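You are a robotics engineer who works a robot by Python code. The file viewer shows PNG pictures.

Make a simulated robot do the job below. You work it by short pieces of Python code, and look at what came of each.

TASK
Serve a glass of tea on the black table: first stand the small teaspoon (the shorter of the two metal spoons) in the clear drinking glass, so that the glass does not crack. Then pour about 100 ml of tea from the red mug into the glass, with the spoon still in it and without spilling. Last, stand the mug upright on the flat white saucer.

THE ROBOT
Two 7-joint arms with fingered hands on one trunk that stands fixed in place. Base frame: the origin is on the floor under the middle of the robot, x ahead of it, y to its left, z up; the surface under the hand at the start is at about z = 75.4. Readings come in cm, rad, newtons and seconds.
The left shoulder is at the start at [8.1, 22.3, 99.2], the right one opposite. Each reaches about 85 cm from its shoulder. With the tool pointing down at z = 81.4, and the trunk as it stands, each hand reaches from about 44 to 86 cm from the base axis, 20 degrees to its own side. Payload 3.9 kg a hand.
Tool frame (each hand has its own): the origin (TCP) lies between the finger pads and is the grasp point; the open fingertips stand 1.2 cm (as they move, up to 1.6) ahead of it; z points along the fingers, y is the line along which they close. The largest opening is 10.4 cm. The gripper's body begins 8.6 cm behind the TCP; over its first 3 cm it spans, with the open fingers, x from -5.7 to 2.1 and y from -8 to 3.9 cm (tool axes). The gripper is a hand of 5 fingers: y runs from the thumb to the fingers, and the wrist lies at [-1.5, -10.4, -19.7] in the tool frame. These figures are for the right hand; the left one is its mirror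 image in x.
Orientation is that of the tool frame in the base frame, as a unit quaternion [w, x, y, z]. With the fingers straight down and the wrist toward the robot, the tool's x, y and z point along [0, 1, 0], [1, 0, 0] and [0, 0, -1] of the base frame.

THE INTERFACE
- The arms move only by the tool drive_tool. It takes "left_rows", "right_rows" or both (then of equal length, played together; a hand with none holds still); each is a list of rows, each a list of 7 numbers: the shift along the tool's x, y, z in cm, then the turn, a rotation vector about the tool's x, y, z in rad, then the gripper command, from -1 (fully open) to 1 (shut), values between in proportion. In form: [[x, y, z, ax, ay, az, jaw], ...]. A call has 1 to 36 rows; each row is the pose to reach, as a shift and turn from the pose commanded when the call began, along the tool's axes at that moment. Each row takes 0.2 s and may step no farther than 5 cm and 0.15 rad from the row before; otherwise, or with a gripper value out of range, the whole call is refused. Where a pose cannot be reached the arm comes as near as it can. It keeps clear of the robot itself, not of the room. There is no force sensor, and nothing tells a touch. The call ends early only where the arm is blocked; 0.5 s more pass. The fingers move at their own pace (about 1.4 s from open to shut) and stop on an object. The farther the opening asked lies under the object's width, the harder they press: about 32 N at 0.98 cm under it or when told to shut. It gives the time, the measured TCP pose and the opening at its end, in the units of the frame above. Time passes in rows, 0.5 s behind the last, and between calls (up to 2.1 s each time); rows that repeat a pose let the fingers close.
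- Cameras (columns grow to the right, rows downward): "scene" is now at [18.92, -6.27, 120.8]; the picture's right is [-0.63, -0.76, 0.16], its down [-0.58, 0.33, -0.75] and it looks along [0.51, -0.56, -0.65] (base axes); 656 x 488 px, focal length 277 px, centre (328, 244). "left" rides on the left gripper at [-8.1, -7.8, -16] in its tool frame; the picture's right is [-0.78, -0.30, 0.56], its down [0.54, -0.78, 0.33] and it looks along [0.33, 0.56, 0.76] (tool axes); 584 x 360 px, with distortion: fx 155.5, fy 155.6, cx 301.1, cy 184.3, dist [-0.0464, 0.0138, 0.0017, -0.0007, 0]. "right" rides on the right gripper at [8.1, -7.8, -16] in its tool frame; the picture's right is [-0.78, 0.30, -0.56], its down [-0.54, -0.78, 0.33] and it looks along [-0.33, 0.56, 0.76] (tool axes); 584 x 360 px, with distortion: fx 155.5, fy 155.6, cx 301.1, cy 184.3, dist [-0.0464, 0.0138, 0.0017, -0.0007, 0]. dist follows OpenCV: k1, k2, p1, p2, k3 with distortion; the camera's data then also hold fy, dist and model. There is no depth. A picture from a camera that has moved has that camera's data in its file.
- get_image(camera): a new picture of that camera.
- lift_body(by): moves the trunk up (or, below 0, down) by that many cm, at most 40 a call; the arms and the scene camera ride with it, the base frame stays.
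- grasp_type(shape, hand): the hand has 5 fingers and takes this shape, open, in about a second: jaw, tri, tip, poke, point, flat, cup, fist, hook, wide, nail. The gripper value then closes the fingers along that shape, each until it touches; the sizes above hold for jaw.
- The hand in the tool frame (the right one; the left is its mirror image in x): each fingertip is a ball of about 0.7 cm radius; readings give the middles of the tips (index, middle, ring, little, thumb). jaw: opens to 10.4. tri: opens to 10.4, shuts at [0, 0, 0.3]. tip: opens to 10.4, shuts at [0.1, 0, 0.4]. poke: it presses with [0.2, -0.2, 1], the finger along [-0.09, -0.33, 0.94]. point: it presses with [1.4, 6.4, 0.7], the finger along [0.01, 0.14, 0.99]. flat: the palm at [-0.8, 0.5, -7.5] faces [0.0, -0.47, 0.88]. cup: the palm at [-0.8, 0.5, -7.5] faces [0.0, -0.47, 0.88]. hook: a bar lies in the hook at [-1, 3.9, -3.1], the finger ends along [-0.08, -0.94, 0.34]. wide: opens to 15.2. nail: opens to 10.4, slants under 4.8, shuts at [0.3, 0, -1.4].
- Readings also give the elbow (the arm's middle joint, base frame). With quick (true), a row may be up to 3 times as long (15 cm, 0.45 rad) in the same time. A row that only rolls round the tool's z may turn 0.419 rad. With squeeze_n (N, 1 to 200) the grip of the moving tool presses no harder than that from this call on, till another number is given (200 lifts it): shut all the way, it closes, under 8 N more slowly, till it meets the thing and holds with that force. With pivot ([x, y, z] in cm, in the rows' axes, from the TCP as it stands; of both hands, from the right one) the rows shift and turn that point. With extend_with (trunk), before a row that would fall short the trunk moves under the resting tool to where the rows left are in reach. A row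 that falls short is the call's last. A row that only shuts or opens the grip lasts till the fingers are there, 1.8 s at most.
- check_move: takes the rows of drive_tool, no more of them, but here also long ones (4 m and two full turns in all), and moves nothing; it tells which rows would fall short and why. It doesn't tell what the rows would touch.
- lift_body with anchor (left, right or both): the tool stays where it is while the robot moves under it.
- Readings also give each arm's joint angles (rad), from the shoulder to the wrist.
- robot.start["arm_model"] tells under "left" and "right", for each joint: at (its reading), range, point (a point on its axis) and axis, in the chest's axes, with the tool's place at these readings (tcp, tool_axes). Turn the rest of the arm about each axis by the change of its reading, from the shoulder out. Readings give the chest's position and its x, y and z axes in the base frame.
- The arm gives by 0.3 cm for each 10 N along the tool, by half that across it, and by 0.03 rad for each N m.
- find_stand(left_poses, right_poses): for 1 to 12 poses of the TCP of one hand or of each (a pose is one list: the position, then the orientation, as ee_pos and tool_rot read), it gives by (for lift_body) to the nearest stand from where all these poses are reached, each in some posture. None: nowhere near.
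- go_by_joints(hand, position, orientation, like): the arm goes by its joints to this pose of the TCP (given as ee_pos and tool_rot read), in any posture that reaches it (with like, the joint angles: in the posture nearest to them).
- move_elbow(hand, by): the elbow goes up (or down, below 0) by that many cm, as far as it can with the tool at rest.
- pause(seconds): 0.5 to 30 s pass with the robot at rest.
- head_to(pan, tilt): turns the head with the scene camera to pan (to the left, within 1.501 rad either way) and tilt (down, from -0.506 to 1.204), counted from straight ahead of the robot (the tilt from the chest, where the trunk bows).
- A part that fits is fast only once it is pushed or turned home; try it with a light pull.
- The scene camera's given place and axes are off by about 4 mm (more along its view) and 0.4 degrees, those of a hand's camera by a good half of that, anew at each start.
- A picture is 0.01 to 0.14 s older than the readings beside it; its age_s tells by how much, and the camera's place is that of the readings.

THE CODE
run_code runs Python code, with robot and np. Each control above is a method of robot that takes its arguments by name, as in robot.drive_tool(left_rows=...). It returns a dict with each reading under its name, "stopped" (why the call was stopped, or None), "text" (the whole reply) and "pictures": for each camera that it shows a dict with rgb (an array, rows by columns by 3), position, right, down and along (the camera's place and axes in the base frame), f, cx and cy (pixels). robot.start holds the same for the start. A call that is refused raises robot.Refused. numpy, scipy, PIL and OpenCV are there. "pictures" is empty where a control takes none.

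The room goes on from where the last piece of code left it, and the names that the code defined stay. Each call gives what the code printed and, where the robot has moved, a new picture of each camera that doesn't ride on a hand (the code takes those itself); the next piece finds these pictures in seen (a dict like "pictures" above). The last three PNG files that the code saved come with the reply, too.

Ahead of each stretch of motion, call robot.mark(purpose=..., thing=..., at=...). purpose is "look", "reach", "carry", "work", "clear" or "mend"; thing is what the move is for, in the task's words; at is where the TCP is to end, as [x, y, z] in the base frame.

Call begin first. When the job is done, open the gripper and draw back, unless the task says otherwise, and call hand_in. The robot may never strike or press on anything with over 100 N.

Request:
begin()

```text
The code runs in /workdir/runs/start0.
time_s: 0.0
left_ee_pos: [43.15, -7.0, 115.44]
left_tool_rot: [-0.001, 0.706, 0.708, -0.001]
left_opening: 10.36
left_shape: jaw
left_fingertips: [[-0.64, 5.76, 0.29], [1.12, 5.98, 0.41], [2.82, 6.07, 0.02], [4.31, 5.75, -1.92], [0.03, -5.93, 0.28]]
left_joint angles: [2.482, 0.016, -1.122, 1.361, 1.487, -2.011, 1.332]
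left_elbow: [33.53, 21.15, 120.03]
right_ee_pos: [38.87, -46.41, 110.0]
right_tool_rot: [-0.001, 0.708, 0.707, 0.0]
right_opening: 10.35
right_shape: jaw
right_fingertips: [[0.64, 5.82, 0.27], [-1.01, 5.92, 0.37], [-2.77, 5.86, -0.04], [-4.24, 5.72, -1.86], [-0.03, -5.91, 0.18]]
right_joint angles: [0.482, 1.824, 0.597, 1.702, -1.318, 1.705, -2.871]
right_elbow: [7.6, -53.77, 108.58]
trunk travel left (down, up): [-12.5, 26.6]
chest position: [4.3, -0.29, 100.11]
chest axes: [[0.9682, 0.0004, -0.2501], [0.0002, 1.0, 0.0024], [0.2501, -0.0024, 0.9682]]
head pan, tilt: [-0.71, 0.52]
at 0 s; pictures: scene
```

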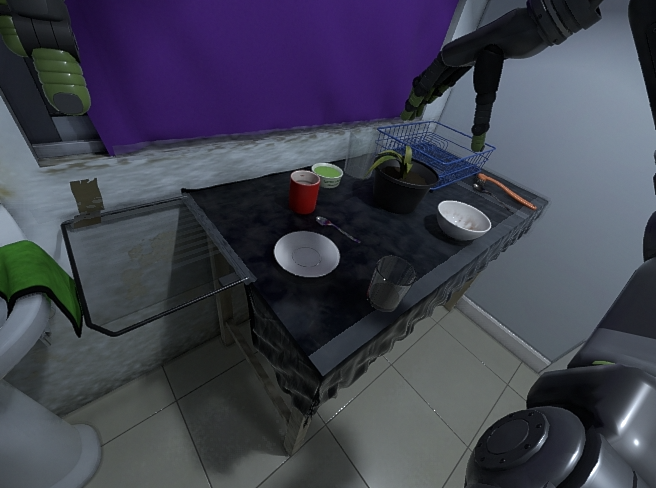

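```python
from PIL import Image
import numpy as np, cv2, json
print(robot.start.keys())
print({k:(v if k!='rgb' else v.shape) for k,v in robot.start['pictures']['scene'].items()})
print(json.dumps(robot.start['arm_model'],default=str))
p0=robot.start['pictures']['scene']
def up(p,box,s,name):
    im=Image.fromarray(p['rgb'] if isinstance(p,dict) else p).crop(box)
    im=im.resize((im.width*s,im.height*s),Image.BICUBIC); im.save(name)
up(p0,(240,110,560,330),4,'a.png')
r=robot.get_image(camera='right'); pr=r['pictures']['right']; print({k:(v if k!='rgb' else v.shape) for k,v in pr.items()})
up(pr,(0,0,584,360),2,'b.png')
r=robot.get_image(camera='left'); pl=r['pictures']['left']
up(pl,(0,0,584,360),2,'c.png')
```

```text
dict_keys(['stopped', 'text', 'time_s', 'left_ee_pos', 'left_tool_rot', 'left_opening', 'left_shape', 'left_fingertips', 'left_joint angles', 'left_elbow', 'right_ee_pos', 'right_tool_rot', 'right_opening', 'right_shape', 'right_fingertips', 'right_joint angles', 'right_elbow', 'trunk travel left (down, up)', 'chest position', 'chest axes', 'head pan, tilt', 'pictures', 'arm_model'])
{'position': array([ 18.92,  -6.27, 120.8 ]), 'right': array([-0.6321, -0.7579,  0.1614]), 'down': array([-0.5815,  0.3262, -0.7453]), 'along': array([ 0.5122, -0.5649, -0.6469]), 'f': 276.9, 'cx': 328.0, 'cy': 244.0, 'age_s': 0.079, 'rgb': (488, 656, 3)}
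{"left": {"at": [2.48203, 0.01588, -1.12294, 1.36066, 1.48632, -2.01097, 1.33151], "range": [[-1.15192, 2.96706], [-0.40143, 2.56563], [-2.56563, 2.56563], [0.03491, 2.51327], [-2.86234, 2.86234], [-2.00713, 2.00713], [-3.00197, 3.00197]], "point": [[3.86, 15.6, 0.0], [3.87, 22.55, -0.02], [9.88, 22.72, 7.76], [23.24, 21.31, 26.45], [22.64, 13.24, 32.11], [18.54, -4.8, 41.1], [22.84, -4.81, 37.68]], "axis": [[-0.0006, -1.0, 0.0024], [-0.7911, 0.0019, 0.6117], [-0.6117, -0.0173, -0.7909], [0.7169, -0.4348, -0.545], [0.1995, 0.8769, -0.4372], [-0.6051, -0.2407, -0.7589], [-0.7822, 0.0026, 0.623]], "slides": [false, false, false, false, false, false, false], "tcp": [33.58, -6.37, 24.62], "tool_axes": [[-0.0004, 1.0, -0.0046], [0.9683, 0.0015, 0.2498], [0.2498, -0.0044, -0.9683]]}, "right": {"at": [0.48241, 1.82422, 0.5976, 1.70135, -1.31772, 1.70519, -2.87107], "range": [[-1.15192, 2.96706], [-0.40143, 2.56563], [-2.56563, 2.56563], [0.03491, 2.51327], [-2.86234, 2.86234], [-2.00713, 2.00713], [-3.00197, 3.00197]], "point": [[3.85, -15.11, 0.07], [3.84, -22.06, 0.09], [2.69, -31.57, 2.29], [0.96, -53.47, 9.17], [5.59, -52.76, 17.87], [15.66, -47.26, 34.93], [19.97, -47.28, 31.51]], "axis": [[-0.0006, -1.0, 0.0024], [-0.8853, -0.0006, -0.4651], [-0.1172, -0.9675, 0.2243], [-0.8702, 0.2089, 0.4463], [0.4898, 0.2676, 0.8298], [-0.1657, 0.963, -0.2127], [0.7826, -0.0029, -0.6226]], "slides": [false, false, false, false, false, false, false], "tcp": [30.71, -45.83, 18.44], "tool_axes": [[0.0007, 1.0, -0.0038], [0.9682, 0.0003, 0.2503], [0.2503, -0.0038, -0.9682]]}}
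{'position': array([ 31.11, -38.37, 126.19]), 'right': array([ 0.2963, -0.7771,  0.5553]), 'down': array([-0.7773, -0.534 , -0.3325]), 'along': array([ 0.5549, -0.3331, -0.7623]), 'f': 155.5, 'cx': 301.1, 'cy': 184.3, 'fy': 155.6, 'dist': array([-0.0464,  0.0138,  0.0017, -0.0007,  0.    ]), 'model': 'radial', 'age_s': 0.078, 'rgb': (360, 584, 3)}
at 0 s; pictures: a.png, b.png, c.png
```

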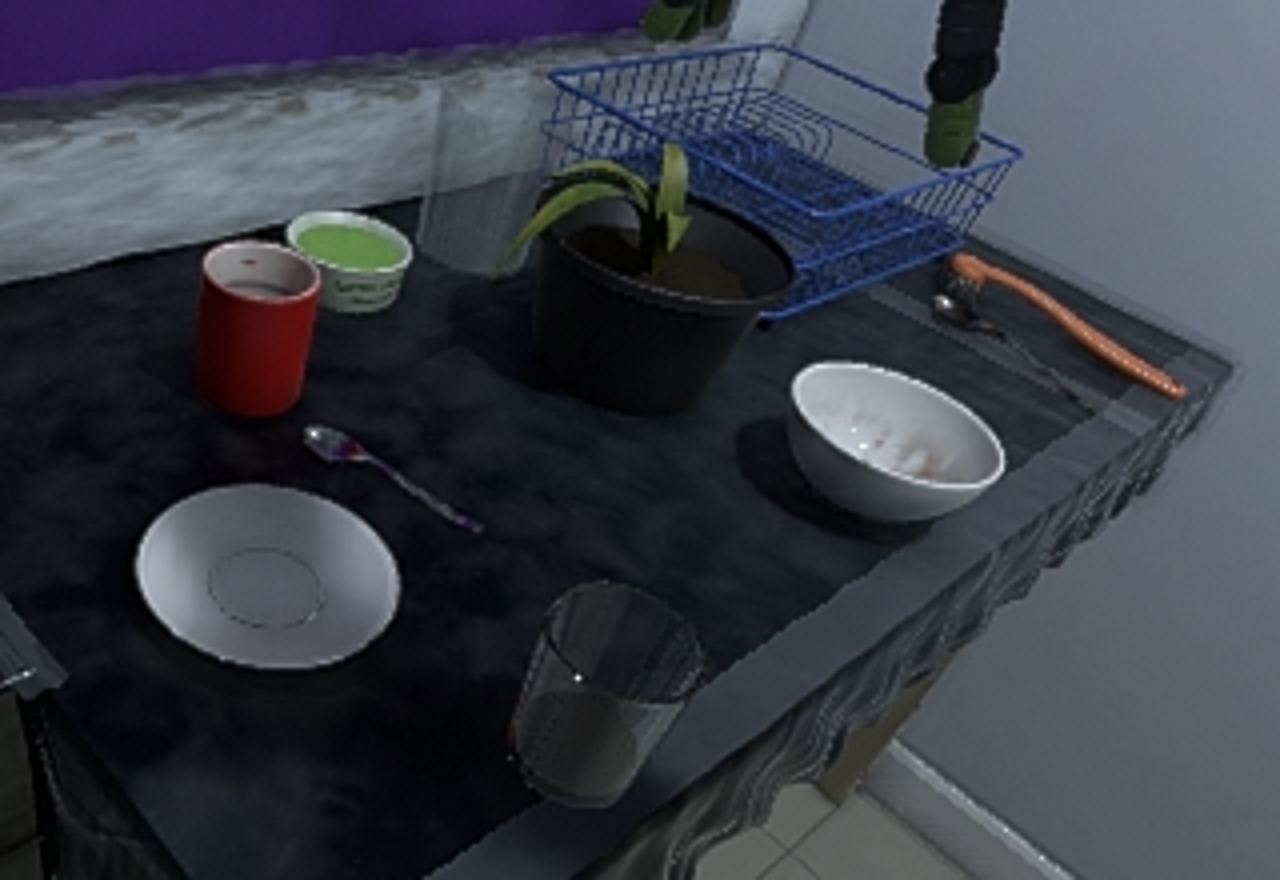

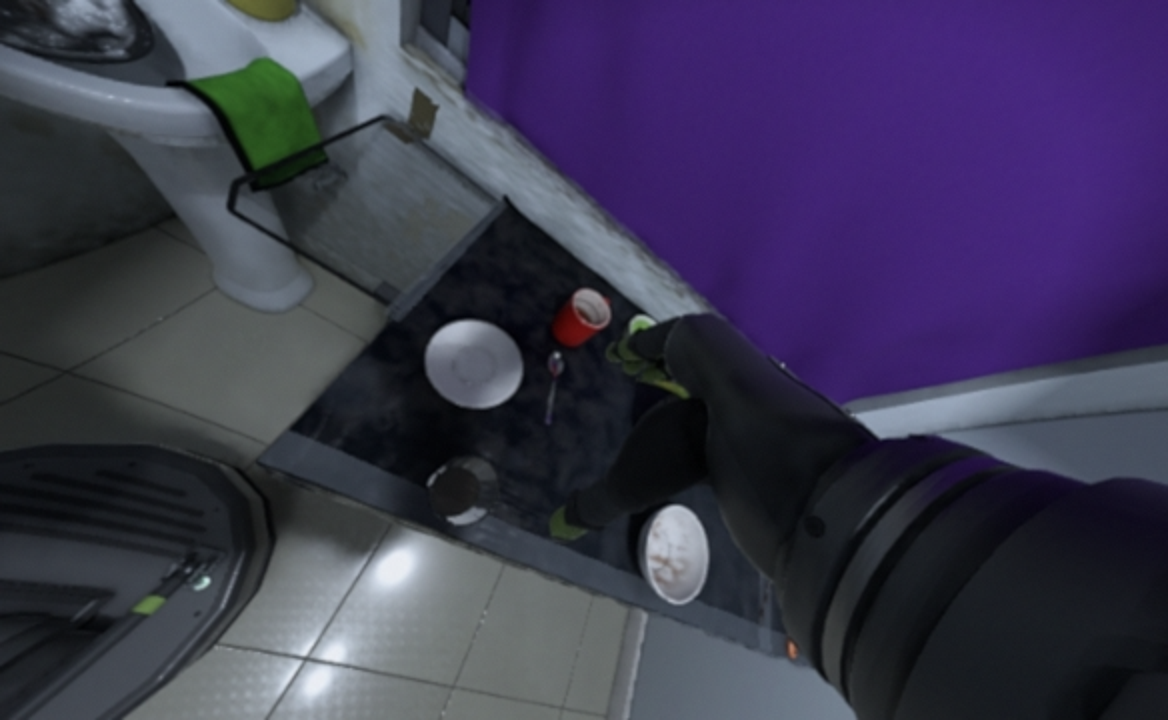

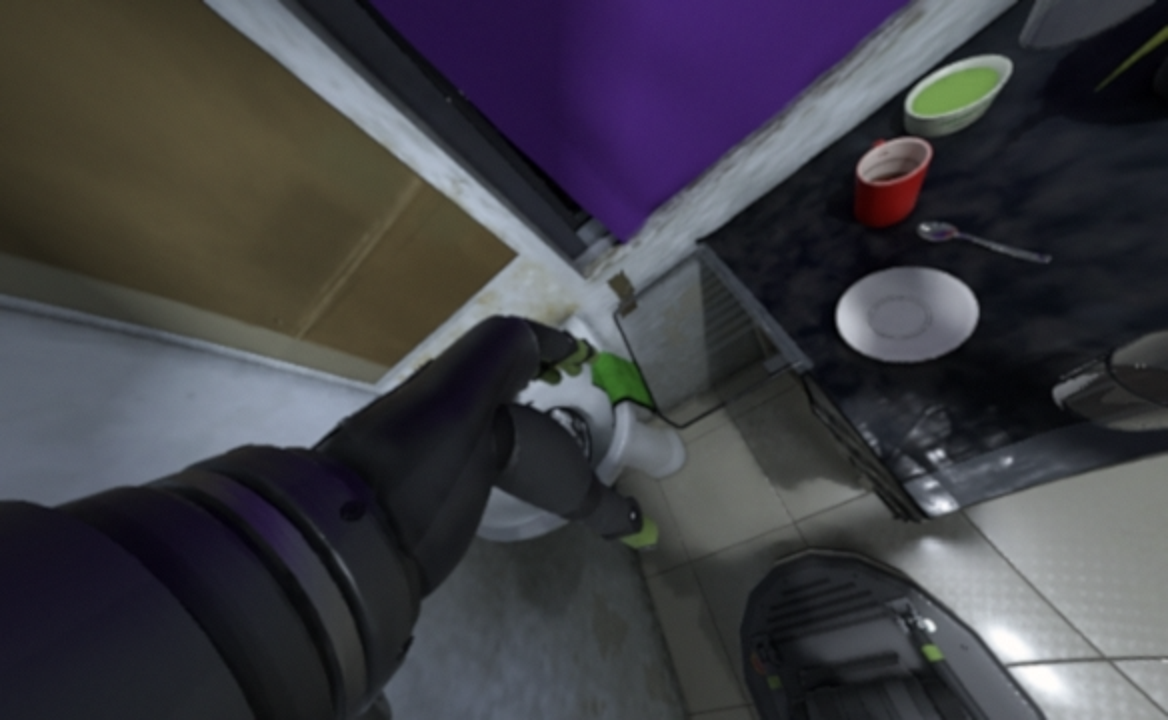

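```python
from scipy.spatial.transform import Rotation as Rot
from PIL import ImageDraw
def K(p):
    return np.array([[p['f'],0,p['cx']],[0,p.get('fy',p['f']),p['cy']],[0,0,1.]])
def Rm(p):
    M=np.array([p['right'],p['down'],p['along']],float)
    u,s,v=np.linalg.svd(M); return u@v
def ray(p,u,v):
    if 'dist' in p:
        q=cv2.undistortPointsIter(np.array([[[u,v]]],float),K(p),np.array(p['dist']),None,None,(3,100,1e-9))[0,0]
    else: q=[(u-p['cx'])/p['f'],(v-p['cy'])/p['f']]
    d=Rm(p).T@np.array([q[0],q[1],1]); return np.array(p['position'],float),d/np.linalg.norm(d)
def onz(p,u,v,z=75.4):
    o,d=ray(p,u,v); return o+d*(z-o[2])/d[2]
def proj(p,X):
    X=np.atleast_2d(np.array(X,float)); c=(X-p['position'])@Rm(p).T
    q,_=cv2.projectPoints(c,np.zeros(3),np.zeros(3),K(p),np.array(p.get('dist',np.zeros(5)),float)); return q[:,0,:]
def tri(*obs):
    A=np.zeros((3,3));b=np.zeros(3);rs=[]
    for p,u,v in obs:
        o,d=ray(p,u,v);M=np.eye(3)-np.outer(d,d);A+=M;b+=M@o;rs.append((o,d))
    X=np.linalg.solve(A,b)
    return X,[round(float(np.linalg.norm(np.cross(X-o,d))),2) for o,d in rs]
def zoom(p,box,s,name,gamma=1.0,pts=None,grid=10,curves=None):
    a=p['rgb'] if isinstance(p,dict) else p
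    a=(255*(a/255.)**gamma).astype(np.uint8)
    im=Image.fromarray(a).crop(box); im=im.resize((im.width*s,im.height*s),Image.BICUBIC)
    d=ImageDraw.Draw(im)
    f=lambda u,v:((u+.5-box[0])*s,(v+.5-box[1])*s)
    if grid:
        for u in range((box[0]//grid+1)*grid,box[2],grid):
            x=f(u,0)[0]; d.line([(x,0),(x,8)],fill='yellow'); d.text((x+2,8),str(u),fill='yellow')
        for v in range((box[1]//grid+1)*grid,box[3],grid):
            y=f(0,v)[1]; d.line([(0,y),(8,y)],fill='yellow'); d.text((10,y-5),str(v),fill='yellow')
    if pts is not None:
        for u,v in pts:
            x,y=f(u,v); d.ellipse([x-2,y-2,x+2,y+2],outline='cyan')
    if curves is not None:
        for c in curves: d.line([f(u,v) for u,v in c],fill='lime')
    im.save(name)
np.set_printoptions(precision=2,suppress=True)
zoom(p0,(265,150,425,320),7,'a.png',0.7)
zoom(pr,(200,130,330,275),8,'b.png',0.7)
zoom(pl,(405,20,584,225),6,'c.png',0.7)
```

```text
at 0 s; pictures: a.png, b.png, c.png
```

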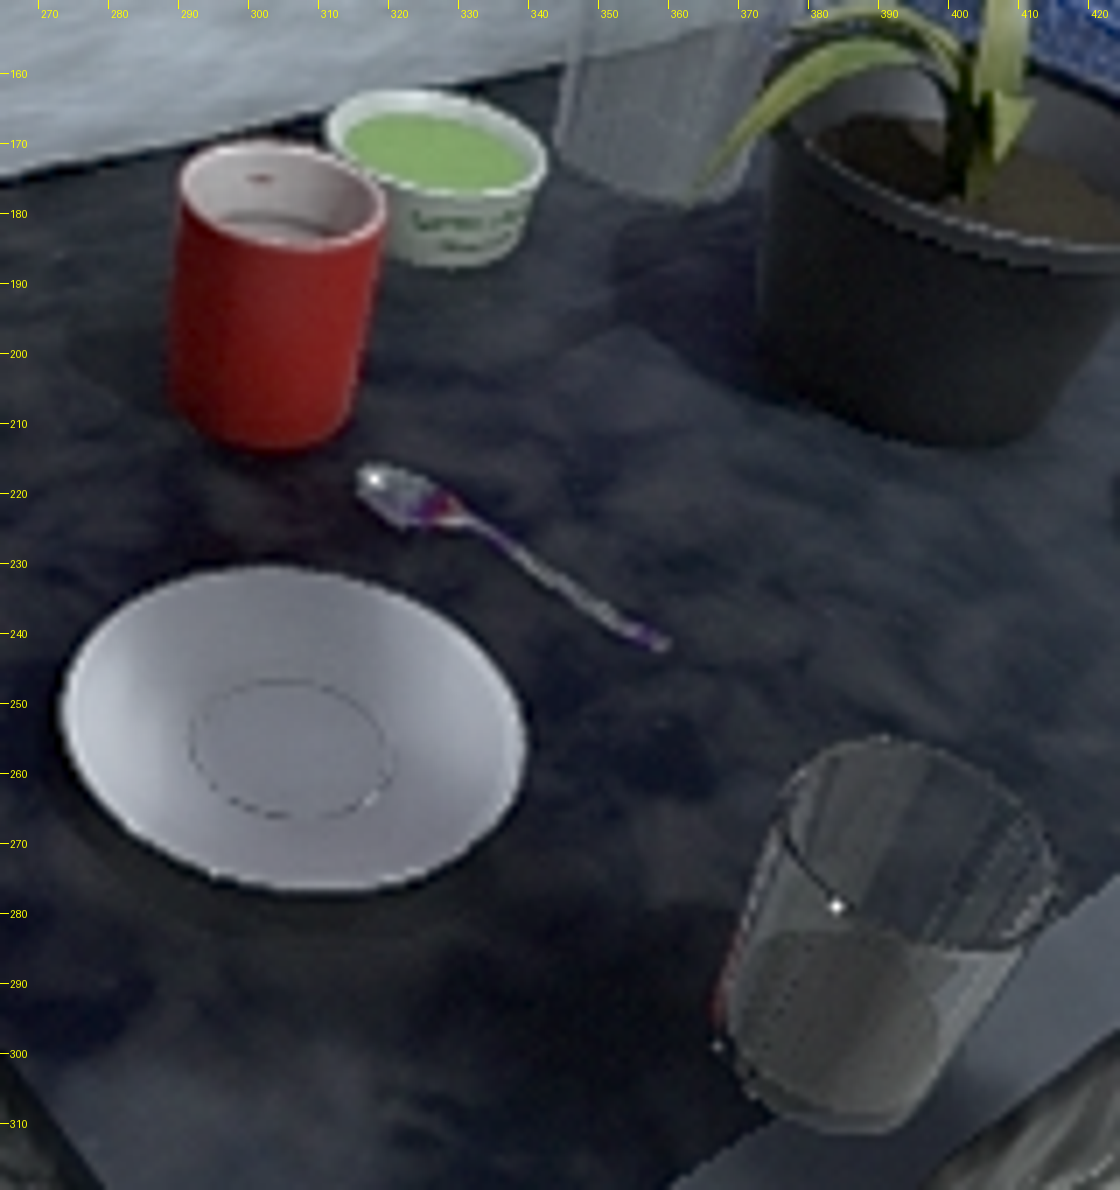

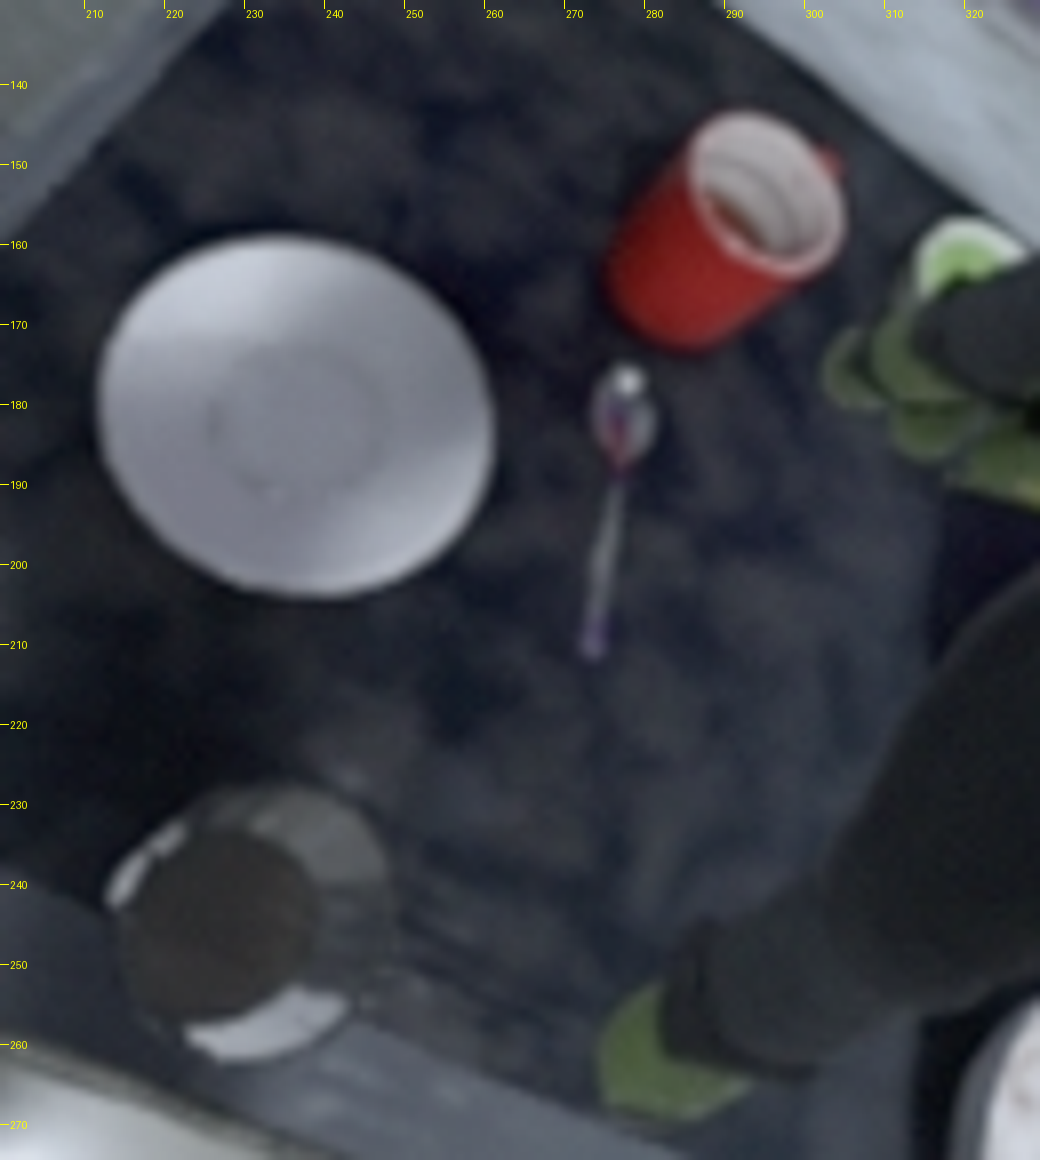

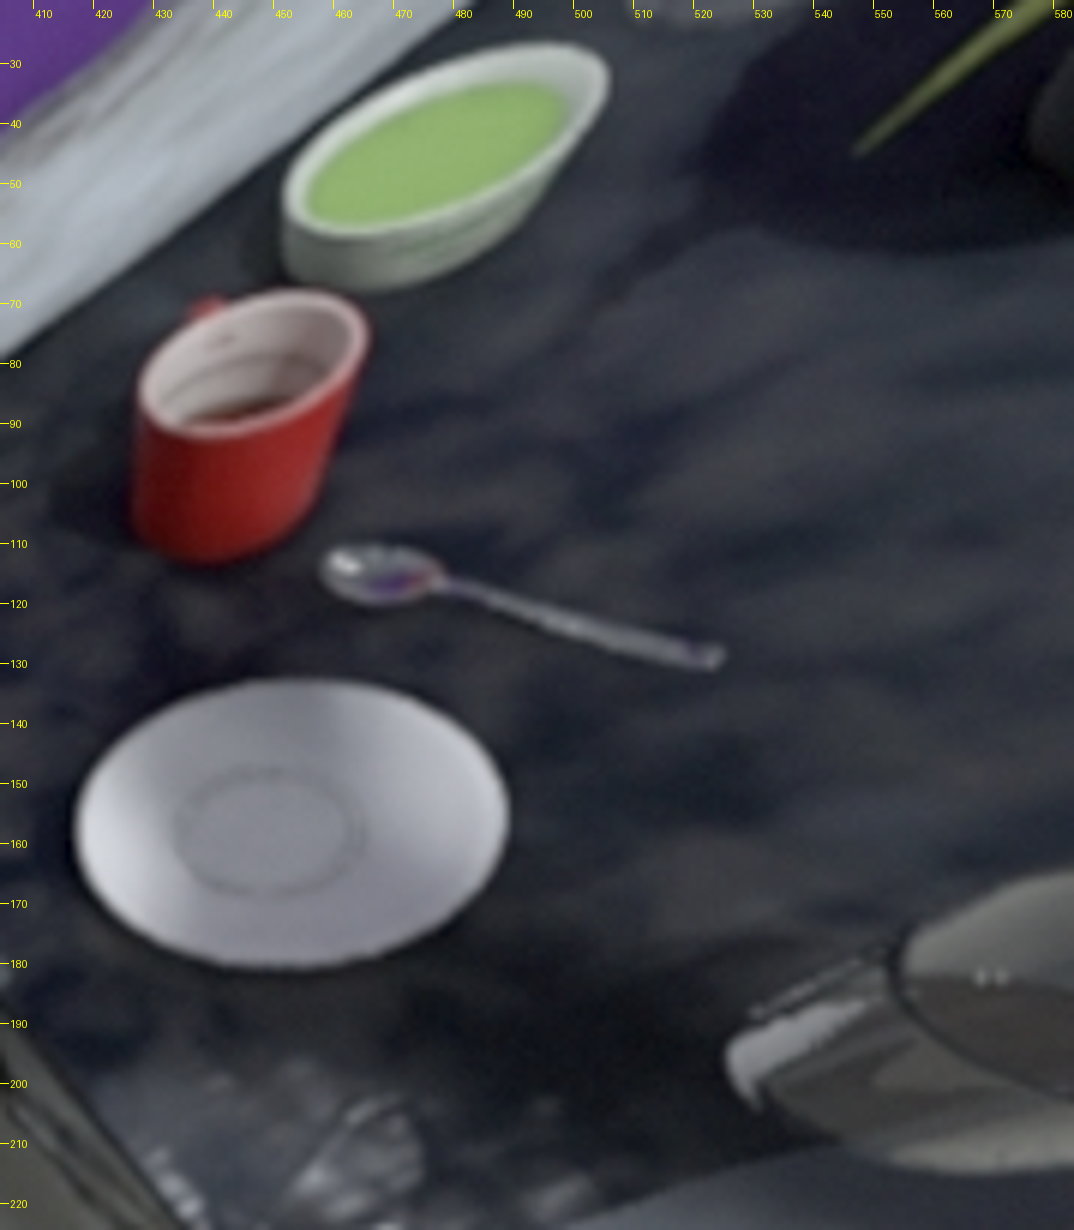

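```python
from scipy.optimize import least_squares
print('spoon end',tri((p0,359.8,242),(pr,273.4,212),(pl,525,129.3)))
print('spoon tip',tri((p0,315.6,217),(pr,277.9,175),(pl,458,113.6)))
print('spoon neck',tri((p0,331,223.6),(pr,277,189),(pl,479,116.7)))
print('saucer c',tri((p0,306.2,256.4),(pr,236.5,182),(pl,448.7,158.2)))
print('handle',tri((pr,303.5,149.5),(pl,439.3,70)))
def px(box,s,pts): return [(x/s+box[0]-.5,y/s+box[1]-.5) for x,y in pts]
def circ(c,r,n=60):
    t=np.linspace(0,2*np.pi,n); return np.c_[c[0]+r*np.cos(t),c[1]+r*np.sin(t),np.full(n,c[2])]
def fitc(obs,x0,zfix=None):
    def res(x):
        z=x[2] if zfix is None else zfix
        out=[]
        for p,pts in obs:
            for u,v in pts:
                X=onz(p,u,v,z); out.append(np.hypot(X[0]-x[0],X[1]-x[1])-x[3])
        return np.array(out)
    s=least_squares(res,x0); return s.x,np.std(s.fun)
B0=(265,150);B1=(200,130);B2=(405,20)
mug=[(p0,px(B0,7,[(179,185),(205,152),(260,141),(330,153),(375,183),(386,212),(360,242),(305,250),(240,240),(195,215)])),
(pr,px(B1,8,[(688,165),(705,125),(745,112),(800,135),(838,180),(845,225),(820,265),(785,275),(735,250),(700,210)])),
(pl,px(B2,6,[(138,390),(170,340),(240,302),(310,289),(358,303),(368,335),(340,380),(280,420),(210,437),(160,425)]))]
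print('mug rim',fitc(mug,[60,-45,84,4]))
sau=[(p0,px(B0,7,[(61,710),(100,630),(180,580),(270,566),(390,590),(480,650),(527,745),(490,835),(400,885),(310,891),(190,865),(100,800)])),
(pr,px(B1,8,[(97,400),(130,300),(200,248),(280,233),(390,262),(470,340),(496,440),(460,535),(390,585),(320,598),(200,565),(125,490)])),
(pl,px(B2,6,[(76,830),(120,745),(210,692),(300,679),(410,700),(485,755),(509,820),(470,900),(380,953),(280,968),(170,945),(100,892)]))]
print('saucer rim',fitc(sau,[50,-35,77,7]))
gl=[(p0,px(B0,7,[(778,820),(810,765),(880,737),(960,755),(1030,820),(1056,885),(1025,940),(970,951),(900,940),(836,905),(790,855)])),
(pr,px(B1,8,[(280,785),(360,820),(396,920),(350,1012),(240,1061),(190,1040),(200,805)])),
(pl,px(B2,6,[(895,965),(930,925),(1000,888),(1060,872),(915,1015),(980,1065),(1060,1098)]))]
print('glass rim',fitc(gl,[35,-35,84,4]))
for nm,pts in dict(other_tip=(474,184),other_end=(514,213),corner=(322,377),c2=(186,190),c3=(548,203),c4=(250,283),e1=(440,285)).items(): print(nm,onz(p0,*pts))
zoom(p0,(455,160,560,230),10,'a.png',0.7)
```

```text
spoon end (array([ 51.  , -54.11,  75.36]), [0.31, 0.28, 0.43])
spoon tip (array([ 64.19, -49.22,  76.5 ]), [0.22, 0.46, 0.57])
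spoon neck (array([ 59.63, -51.36,  76.23]), [0.58, 0.41, 0.32])
saucer c (array([ 53.44, -38.21,  75.87]), [0.26, 0.23, 0.37])
handle (array([ 76.39, -52.23,  83.87]), [0.33, 0.33])
mug rim (array([ 70.96, -49.48,  85.16,   4.17]), np.float64(0.3490808605674169))
saucer rim (array([ 53.58, -38.38,  77.19,   7.73]), np.float64(0.286412953683628))
glass rim (array([ 35.28, -45.25,  84.25,   3.92]), np.float64(0.25802181847030947))
other_tip [  53.5  -123.68   75.4 ]
other_end [  34.16 -117.07   75.4 ]
corner [ 30.02 -23.91  75.4 ]
c2 [ 92.71 -24.91  75.4 ]
c3 [  29.61 -141.41   75.4 ]
c4 [ 53.56 -23.66  75.4 ]
e1 [ 30.1  -60.28  75.4 ]
at 0 s; pictures: a.png
```

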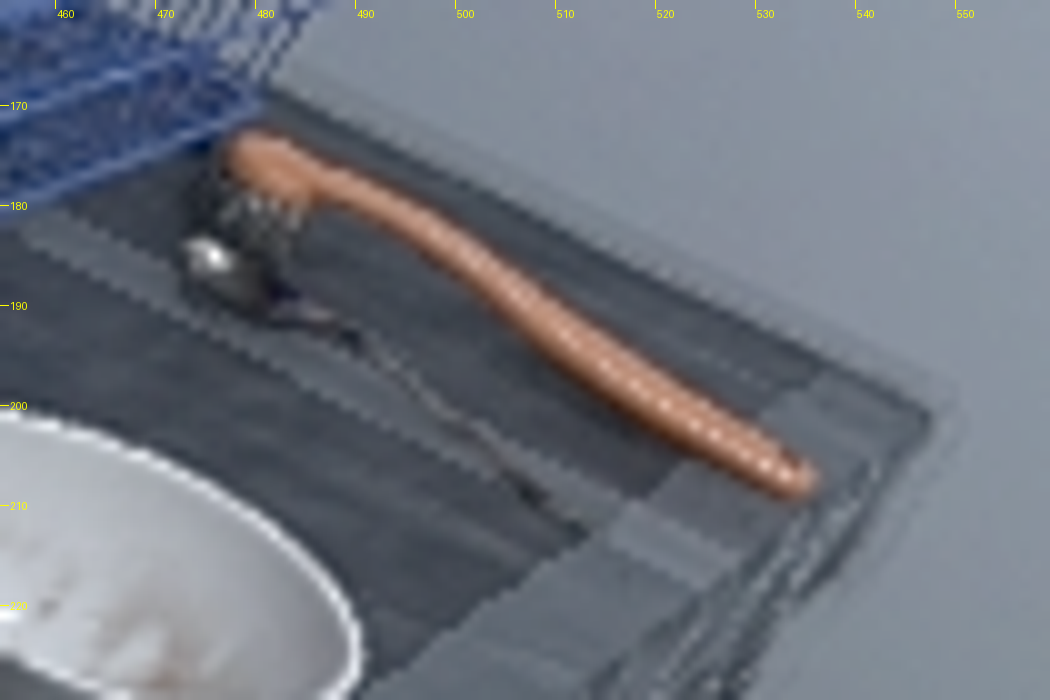

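```python
AM=robot.start['arm_model']['right']
q0=np.array(AM['at']); RNG=np.array(AM['range']); PT=np.array(AM['point']); AX=np.array(AM['axis']); AX/=np.linalg.norm(AX,axis=1)[:,None]
S=dict(robot.start)
def orth(M):
    u,s,v=np.linalg.svd(np.array(M,float)); return u@v
def fk(q,st=None,full=False):
    st=st or S
    C=orth(st['chest axes']).T; c=np.array(st['chest position'])
    R=np.eye(3);t=np.zeros(3);pts=[]
    for i in range(7):
        pts.append(C@(R@PT[i]+t)+c)
        Ri=Rot.from_rotvec(AX[i]*(q[i]-q0[i])).as_matrix()
        t=R@(PT[i]-Ri@PT[i])+t; R=R@Ri
    P=C@(R@np.array(AM['tcp'])+t)+c; Rt=C@R@orth(AM['tool_axes']).T
    return (P,Rt,np.array(pts)) if full else (P,Rt)
def q2R(q): return Rot.from_quat([q[1],q[2],q[3],q[0]]).as_matrix()
def R2q(R):
    x=Rot.from_matrix(R).as_quat(); return [float(x[3]),float(x[0]),float(x[1]),float(x[2])]
P,R,pts=fk(q0,full=True); print(P,R,pts,sep='\n')
def ik(P,R,qi,w=0.02,qref=None):
    qref=qi if qref is None else qref
    def res(q):
        p,r=fk(q); return np.r_[(p-P)/10*5,5*Rot.from_matrix(r@R.T).as_rotvec(),w*(q-qref)]
    s=least_squares(res,np.clip(qi,RNG[:,0]+.011,RNG[:,1]-.011),bounds=(RNG[:,0]+.01,RNG[:,1]-.01))
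    return s.x,np.linalg.norm(s.fun[:6])
def Rz(a): return Rot.from_euler('z',a,degrees=True).as_matrix()
def Ry(a): return Rot.from_euler('y',a,degrees=True).as_matrix()
def Rx(a): return Rot.from_euler('x',a,degrees=True).as_matrix()
RD=np.array([[0,1,0],[1,0,0],[0,0,-1.]]).T
def sols(P,R,n=14,seed=0):
    rg=np.random.default_rng(seed);out=[]
    for i in range(n):
        q,e=ik(np.array(P,float),R,rg.uniform(RNG[:,0],RNG[:,1]),w=0.05,qref=np.array([0.5,0.8,0,1.3,0,0,0]))
        if e<0.02 and not any(np.abs(q-o).max()<0.2 for o in out): out.append(q)
    for q in out: print('   ',q,'elbow',fk(q,full=True)[2][3])
    return out
for nm,yaw in (('A',-70),('B',110)):
    print(nm); sols([53.5,-53.2,76],Rz(yaw)@RD)
print('green',onz(p0,327,170,80),'pot',onz(p0,406,172,87),'bowl',onz(p0,464,216,81),'leaf',tri((p0,363,178),(pl,547,45)))
```

```text
[ 38.64 -46.15 110.17]
[[-0.  1.  0.]
 [ 1.  0. -0.]
 [-0.  0. -1.]]
[[  8.04 -15.4   99.18]
 [  8.04 -22.35  99.18]
 [  7.47 -31.86 101.58]
 [  7.51 -53.78 108.62]
 [ 14.17 -53.09 115.89]
 [ 28.19 -47.63 129.9 ]
 [ 31.51 -47.64 125.51]]
A
    [ 0.89  0.36  0.34  1.64 -0.37 -1.84  0.56] elbow [ 27.67 -34.5   75.85]
    [ 1.24  1.21 -0.93  1.64 -2.41  1.65 -1.63] elbow [ 19.55 -52.47  93.07]
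    [-0.6   2.09  0.44  1.64  1.2  -1.17  1.84] elbow [ 22.08 -50.32 109.08]
    [-0.5   2.56 -0.13  1.64 -1.56  0.67 -1.19] elbow [ 27.95 -40.69 117.76]
    [ 0.98  0.16  0.54  1.64  2.52  1.73 -2.79] elbow [ 30.85 -28.6   76.43]
    [ 2.46  0.12  2.56  1.64  2.74 -0.19  1.24] elbow [ 35.04 -27.26 117.17]
B
green [ 79.88 -65.37  80.  ] pot [ 59.16 -77.85  87.  ] bowl [ 39.99 -84.71  81.  ] leaf (array([ 60.39, -59.53,  88.23]), [0.25, 0.25])
at 0 s; pictures: none, as the robot has not moved
```

```python
def Rh(az,pitch):
    # handshake pose: tool z at azimuth az, pitched down by pitch (90 = straight down, >90 = index side down)
    z=np.array([np.cos(np.radians(pitch)),0,-np.sin(np.radians(pitch))]); y=np.array([0,-1.,0]); x=np.cross(y,z)
    return Rz(az)@np.array([x,y,z]).T
print(Rh(20,90), Rz(-70)@RD)
def rows_to(poses,P0,R0):
    return [[*map(float,R0.T@(np.array(P)-P0)),*map(float,Rot.from_matrix(R0.T@R).as_rotvec()),float(j)] for P,R,j in poses]
P0=np.array(S['right_ee_pos']);R0=q2R(S['right_tool_rot'])
pick=[([52,-53,88],Rh(20,90),0),([53.5,-53.2,76],Rh(20,90),0),([52,-52,90],Rh(20,90),0)]
for az in (-20,0,20,40,60,80):
    r=robot.check_move(right_rows=rows_to(pick+[([35,-45,99],Rh(az,155),0),([35,-45,87],Rh(az,155),0)],P0,R0))
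    print(az,r['text'])
print(r.keys())
for az in (0,20,40,60,180):
    print(az); sols([35,-45,87],Rh(az,155),n=10)
zoom(pr,(280,140,400,230),8,'a.png',0.7,pts=proj(pr,[60.39,-59.53,88.23]))
```

```text
[[ 0.94  0.34  0.  ]
 [ 0.34 -0.94  0.  ]
 [ 0.    0.   -1.  ]] [[ 0.94  0.34  0.  ]
 [ 0.34 -0.94  0.  ]
 [ 0.    0.   -1.  ]]
-20 right hand would fall short: row 4, 5 (row 4: joint 2, 6 at its end (1 is at the shoulder); short by 5.8 cm and 0.401 rad; another posture of the arm reaches the last pose; with extend_with the robot looks for a place from which the rows are in reach)
right fingertips at the last pose, as now bent (base frame): [[32.9, -50.3, 86.5], [32.1, -50.1, 88.0], [31.8, -50.0, 89.7], [32.9, -50.2, 91.8], [36.7, -39.3, 87.1]]
0 right hand would fall short: row 4, 5 (row 4: joint 2, 6 at its end (1 is at the shoulder); short by 4.2 cm and 0.262 rad; another posture of the arm reaches the last pose; with extend_with the robot looks for a place from which the rows are in reach)
right fingertips at the last pose, as now bent (base frame): [[34.9, -50.7, 86.5], [34.1, -50.8, 88.0], [33.7, -50.8, 89.7], [34.8, -50.6, 91.8], [34.7, -39.0, 87.0]]
20 right hand would fall short: row 4, 5 (row 4: joint 2, 6 at its end (1 is at the shoulder); short by 2.0 cm and 0.105 rad; another posture of the arm reaches the last pose; with extend_with the robot looks for a place from which the rows are in reach)
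right fingertips at the last pose, as now bent (base frame): [[36.9, -50.3, 86.5], [36.1, -50.7, 88.0], [35.8, -50.8, 89.7], [36.8, -50.3, 91.9], [32.7, -39.4, 87.0]]
40 every row is in reach
right fingertips at the last pose, as now bent (base frame): [[38.6, -49.3, 86.5], [38.1, -49.9, 88.0], [37.8, -50.2, 89.7], [38.5, -49.3, 91.9], [31.0, -40.5, 87.0]]
60 every row is in reach
right fingertips at the last pose, as now bent (base frame): [[39.9, -47.8, 86.5], [39.6, -48.5, 88.0], [39.4, -48.8, 89.7], [39.8, -47.8, 91.9], [29.7, -42.1, 87.0]]
80 right hand would fall short: row 4, 5 (row 4: joint 4 at its end (1 is at the shoulder); short by 1.1 cm and 0.07 rad; the last pose is in reach with the trunk moved by 5.0 cm; with extend_with the robot looks for a place from which the rows are in reach)
right fingertips at the last pose, as now bent (base frame): [[40.6, -45.9, 86.5], [40.6, -46.7, 88.0], [40.5, -47.1, 89.7], [40.5, -46.0, 91.9], [29.0, -44.0, 87.0]]
dict_keys(['stopped', 'text', 'right hand would fall short', 'right fingertips at the last pose, as now bent (base frame)', 'pictures'])
0
    [ 1.06 -0.08  0.48  1.64  1.16  1.95  2.75] elbow [ 32.99 -20.56  77.94]
    [ 2.19 -0.39  2.17  1.64 -0.1   1.26 -2.49] elbow [ 37.29 -11.38 109.24]
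    [-0.58  2.56  0.22  1.64 -1.2   1.99 -1.61] elbow [ 29.74 -40.11 116.24]
    [ 1.04 -0.04  0.43  1.64 -1.94 -2.   -0.41] elbow [ 32.58 -21.96  77.4 ]
20
    [ 0.98 -0.27  0.47  1.89  1.25  1.64  2.61] elbow [ 30.51 -14.41  76.61]
    [ 2.47 -0.39  2.53  1.89 -0.55  1.   -2.2 ] elbow [ 33.6  -10.91 116.28]
    [-0.52  2.56  0.27  1.89 -1.42  1.92 -1.63] elbow [ 28.59 -40.02 117.7 ]
    [ 0.88 -0.01  0.23  1.89 -1.71 -1.94 -0.6 ] elbow [ 28.92 -22.51  73.86]
40
    [-0.44  2.56  0.27  2.14 -1.65  1.84 -1.64] elbow [ 27.03 -40.02 119.3 ]
60
    [-0.33  2.56  0.21  2.4  -1.92  1.74 -1.65] elbow [ 24.9  -40.13 121.03]
180
    [ 1.03  2.3  -1.39  2.11  0.33  0.85 -0.26] elbow [ -6.03 -48.05 113.97]
    [-0.8   0.81  1.33  2.11 -0.82  1.1   0.84] elbow [-10.15 -47.32  88.11]
    [ 0.09  0.58  1.22  2.11  1.87 -1.77 -1.92] elbow [  4.55 -41.89  73.04]
at 0 s; pictures: scene, a.png
```

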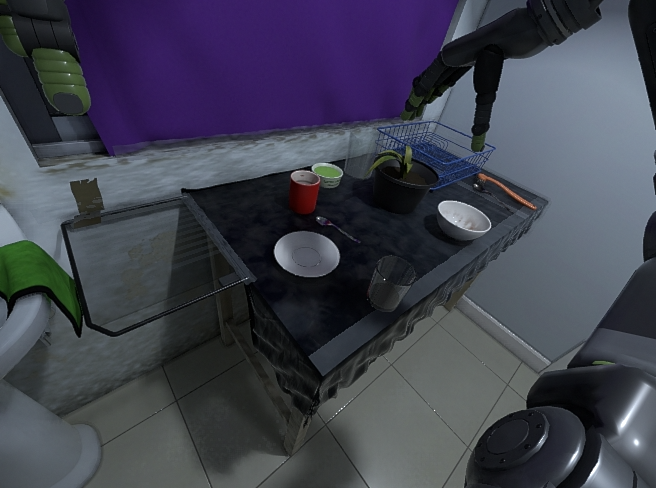

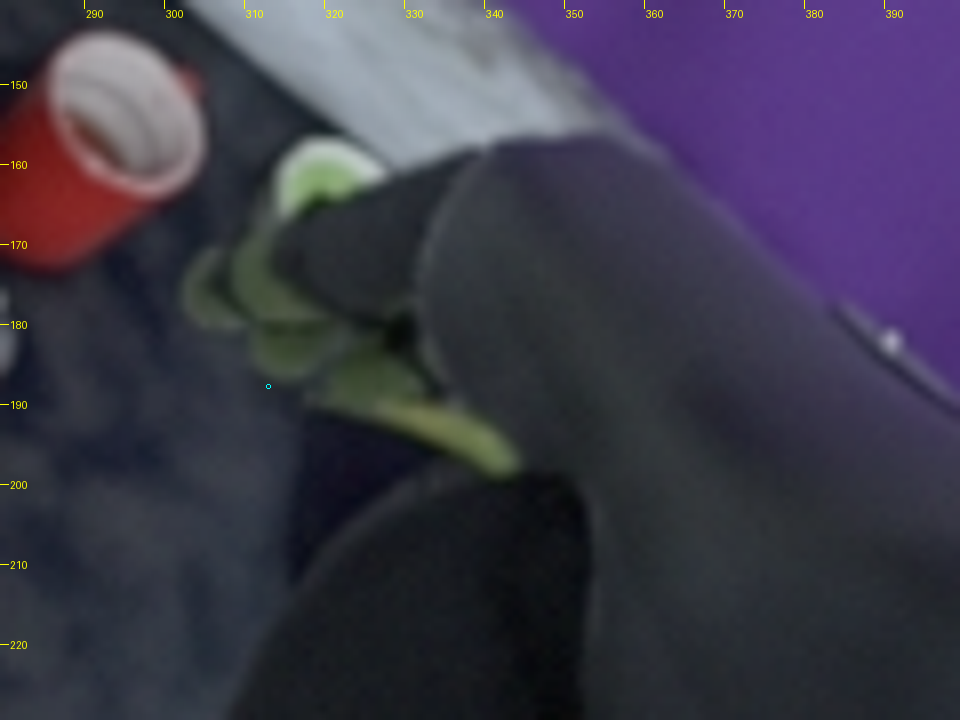

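```python
from scipy.spatial.transform import Slerp, RotationSpline
from scipy.interpolate import PchipInterpolator
CMD={'P':P0.copy(),'R':R0.copy(),'j':-1.0}
def jw(w): return float(np.clip(1-2*w/10.4,-1,1))
def upd(r):
    for k,v in r.items():
        if k not in('pictures','text'): S[k]=v
def meas(): return np.array(S['right_ee_pos']),q2R(S['right_tool_rot'])
def ease(n):
    t=np.arange(1,n+1)/n; return 0.5*(t*t*(3-2*t))+0.5*t
def line(P,R,j,n,start=None):
    a=start or (CMD['P'],CMD['R'],CMD['j']); sl=Slerp([0,1],Rot.from_matrix([a[1],R]))
    return [(a[0]+(np.array(P)-a[0])*s,sl(min(s,1)).as_matrix(),a[2]+(j-a[2])*s) for s in ease(n)]
def steps(poses):
    ps=[(CMD['P'],CMD['R'],0)]+list(poses)
    return max(np.linalg.norm(np.array(b[0])-a[0]) for a,b in zip(ps,ps[1:])),max(Rot.from_matrix(a[1].T@b[1]).magnitude() for a,b in zip(ps,ps[1:]))
def chk(poses):
    r=robot.check_move(right_rows=rows_to(poses,CMD['P'],CMD['R'])); print('steps',steps(poses),r['text'].split('\n')[0]); return r
def show():
    P,R=meas(); print('t',S['time_s'],'stopped',S['stopped'],'P',P,'errP',P-CMD['P'],'errR',np.degrees(Rot.from_matrix(R@CMD['R'].T).as_rotvec()),'open',S['right_opening'])
    print(' tips',S['right_fingertips']);print(' q',S['right_joint angles'],'elbow',S['right_elbow'],'chest',S['chest position'])
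def go(poses,**kw):
    r=robot.drive_tool(right_rows=rows_to(poses,CMD['P'],CMD['R']),**kw); upd(r)
    CMD.update(P=np.array(poses[-1][0],float),R=poses[-1][1],j=poses[-1][2]); show()
    if r['stopped'] or 'short' in r['text']: print(r['text'])
    return r
def pic(c): return robot.get_image(camera=c)['pictures'][c]
path=line([53.0,-53.3,82.5],Rh(20,90),jw(2.4),13)
r=chk(path)
if 'every row' in r['text']:
    robot.mark(purpose='reach',thing='small teaspoon',at=[53.0,-53.3,76.0])
    r=robot.grasp_type(shape='nail',hand='right'); upd(r); show()
    r=go(path)
    h1=pic('right'); s1=pic('scene')
    zoom(h1,(0,0,584,360),2,'a.png',0.7,grid=50)
    zoom(s1,(265,130,425,320),6,'b.png',0.7)
```

```text
steps (np.float64(3.042179966237576), 0.11719945325931112) every row is in reach
t 0.9 stopped None P [ 38.86 -46.44 110.02] errP [-0.01 -0.03  0.02] errR [0. 0. 0.] open 10.33
 tips [[0.11, 5.83, 0.27], [-0.91, -0.26, -4.31], [-2.53, -0.77, -4.95], [-3.69, -0.75, -5.61], [-0.03, -5.91, 0.18]]
 q [0.483, 1.824, 0.597, 1.7, -1.318, 1.707, -2.871] elbow [7.6, -53.77, 108.58] chest [4.29, -0.29, 100.12]
t 4.8 stopped None P [ 53.05 -53.22  82.73] errP [0.05 0.08 0.23] errR [-0.04  0.23  0.51] open 2.5
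 tips [[0.31, 1.91, -1.42], [-0.93, -0.47, -4.67], [-2.51, -0.67, -5.41], [-3.63, -0.72, -6.01], [0.27, -1.95, -1.44]]
 q [-0.391, 2.096, 0.386, 1.67, -1.85, 1.269, -1.41] elbow [19.71, -50.23, 112.31] chest [4.42, -0.26, 100.31]
at 5 s; pictures: scene, a.png, b.png
```

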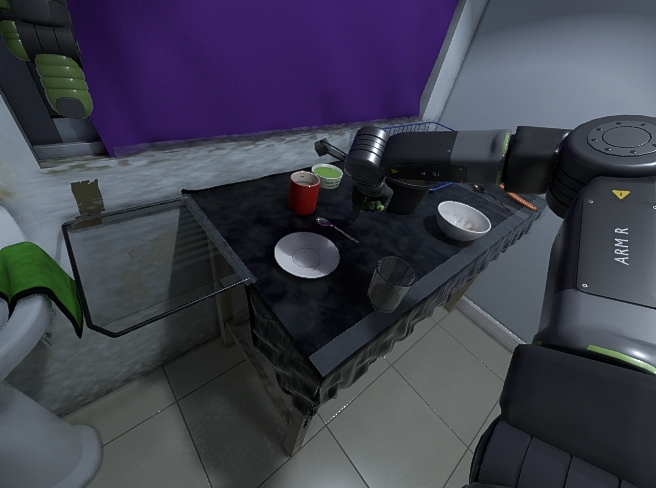

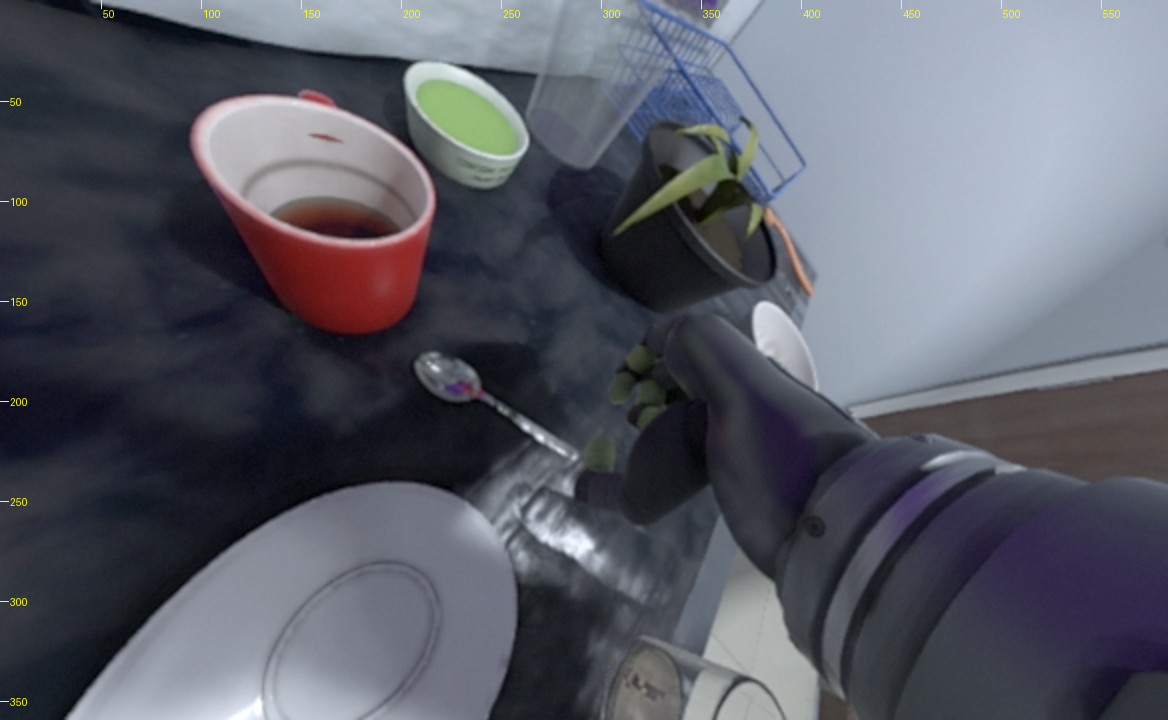

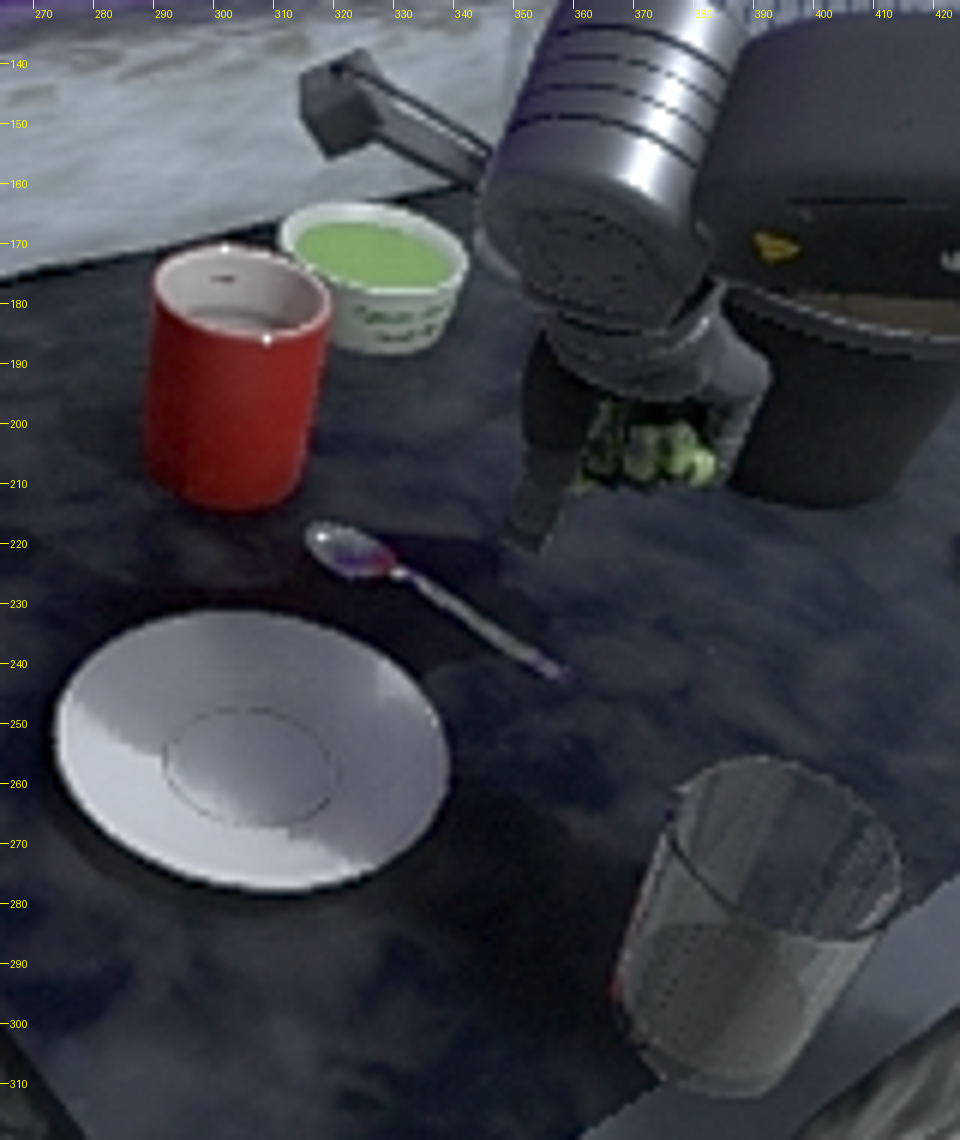

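```python
def avg(c,n=4):
    ps=[pic(c) for _ in range(n)]; p=dict(ps[-1]); p['rgb']=np.mean([x['rgb'] for x in ps],0).round().astype(np.uint8); return p
h1=avg('right'); s1=avg('scene'); print({k:v for k,v in h1.items() if k!='rgb'},{k:v for k,v in s1.items() if k!='rgb'})
P,R=meas()
tips=[P+R@np.array(t) for t in S['right_fingertips']]
zoom(h1,(85,35,225,175),8,'a.png',0.8)
zoom(h1,(200,160,340,270),8,'b.png',0.7,pts=proj(h1,tips))
zoom(h1,(25,230,400,360),3,'c.png',0.8,grid=20)
```

```text
{'position': array([ 57.99, -43.11,  98.63]), 'right': array([-0.62, -0.55,  0.56]), 'down': array([-0.77,  0.54, -0.33]), 'along': array([-0.12, -0.64, -0.76]), 'f': 155.5, 'cx': 301.1, 'cy': 184.3, 'fy': 155.6, 'dist': array([-0.05,  0.01,  0.  , -0.  ,  0.  ]), 'model': 'radial', 'age_s': 0.081} {'position': array([ 18.9 ,  -6.26, 120.96]), 'right': array([-0.63, -0.76,  0.16]), 'down': array([-0.58,  0.33, -0.75]), 'along': array([ 0.51, -0.56, -0.65]), 'f': 276.9, 'cx': 328.0, 'cy': 244.0, 'age_s': 0.083}
at 5 s; pictures: a.png, b.png, c.png
```

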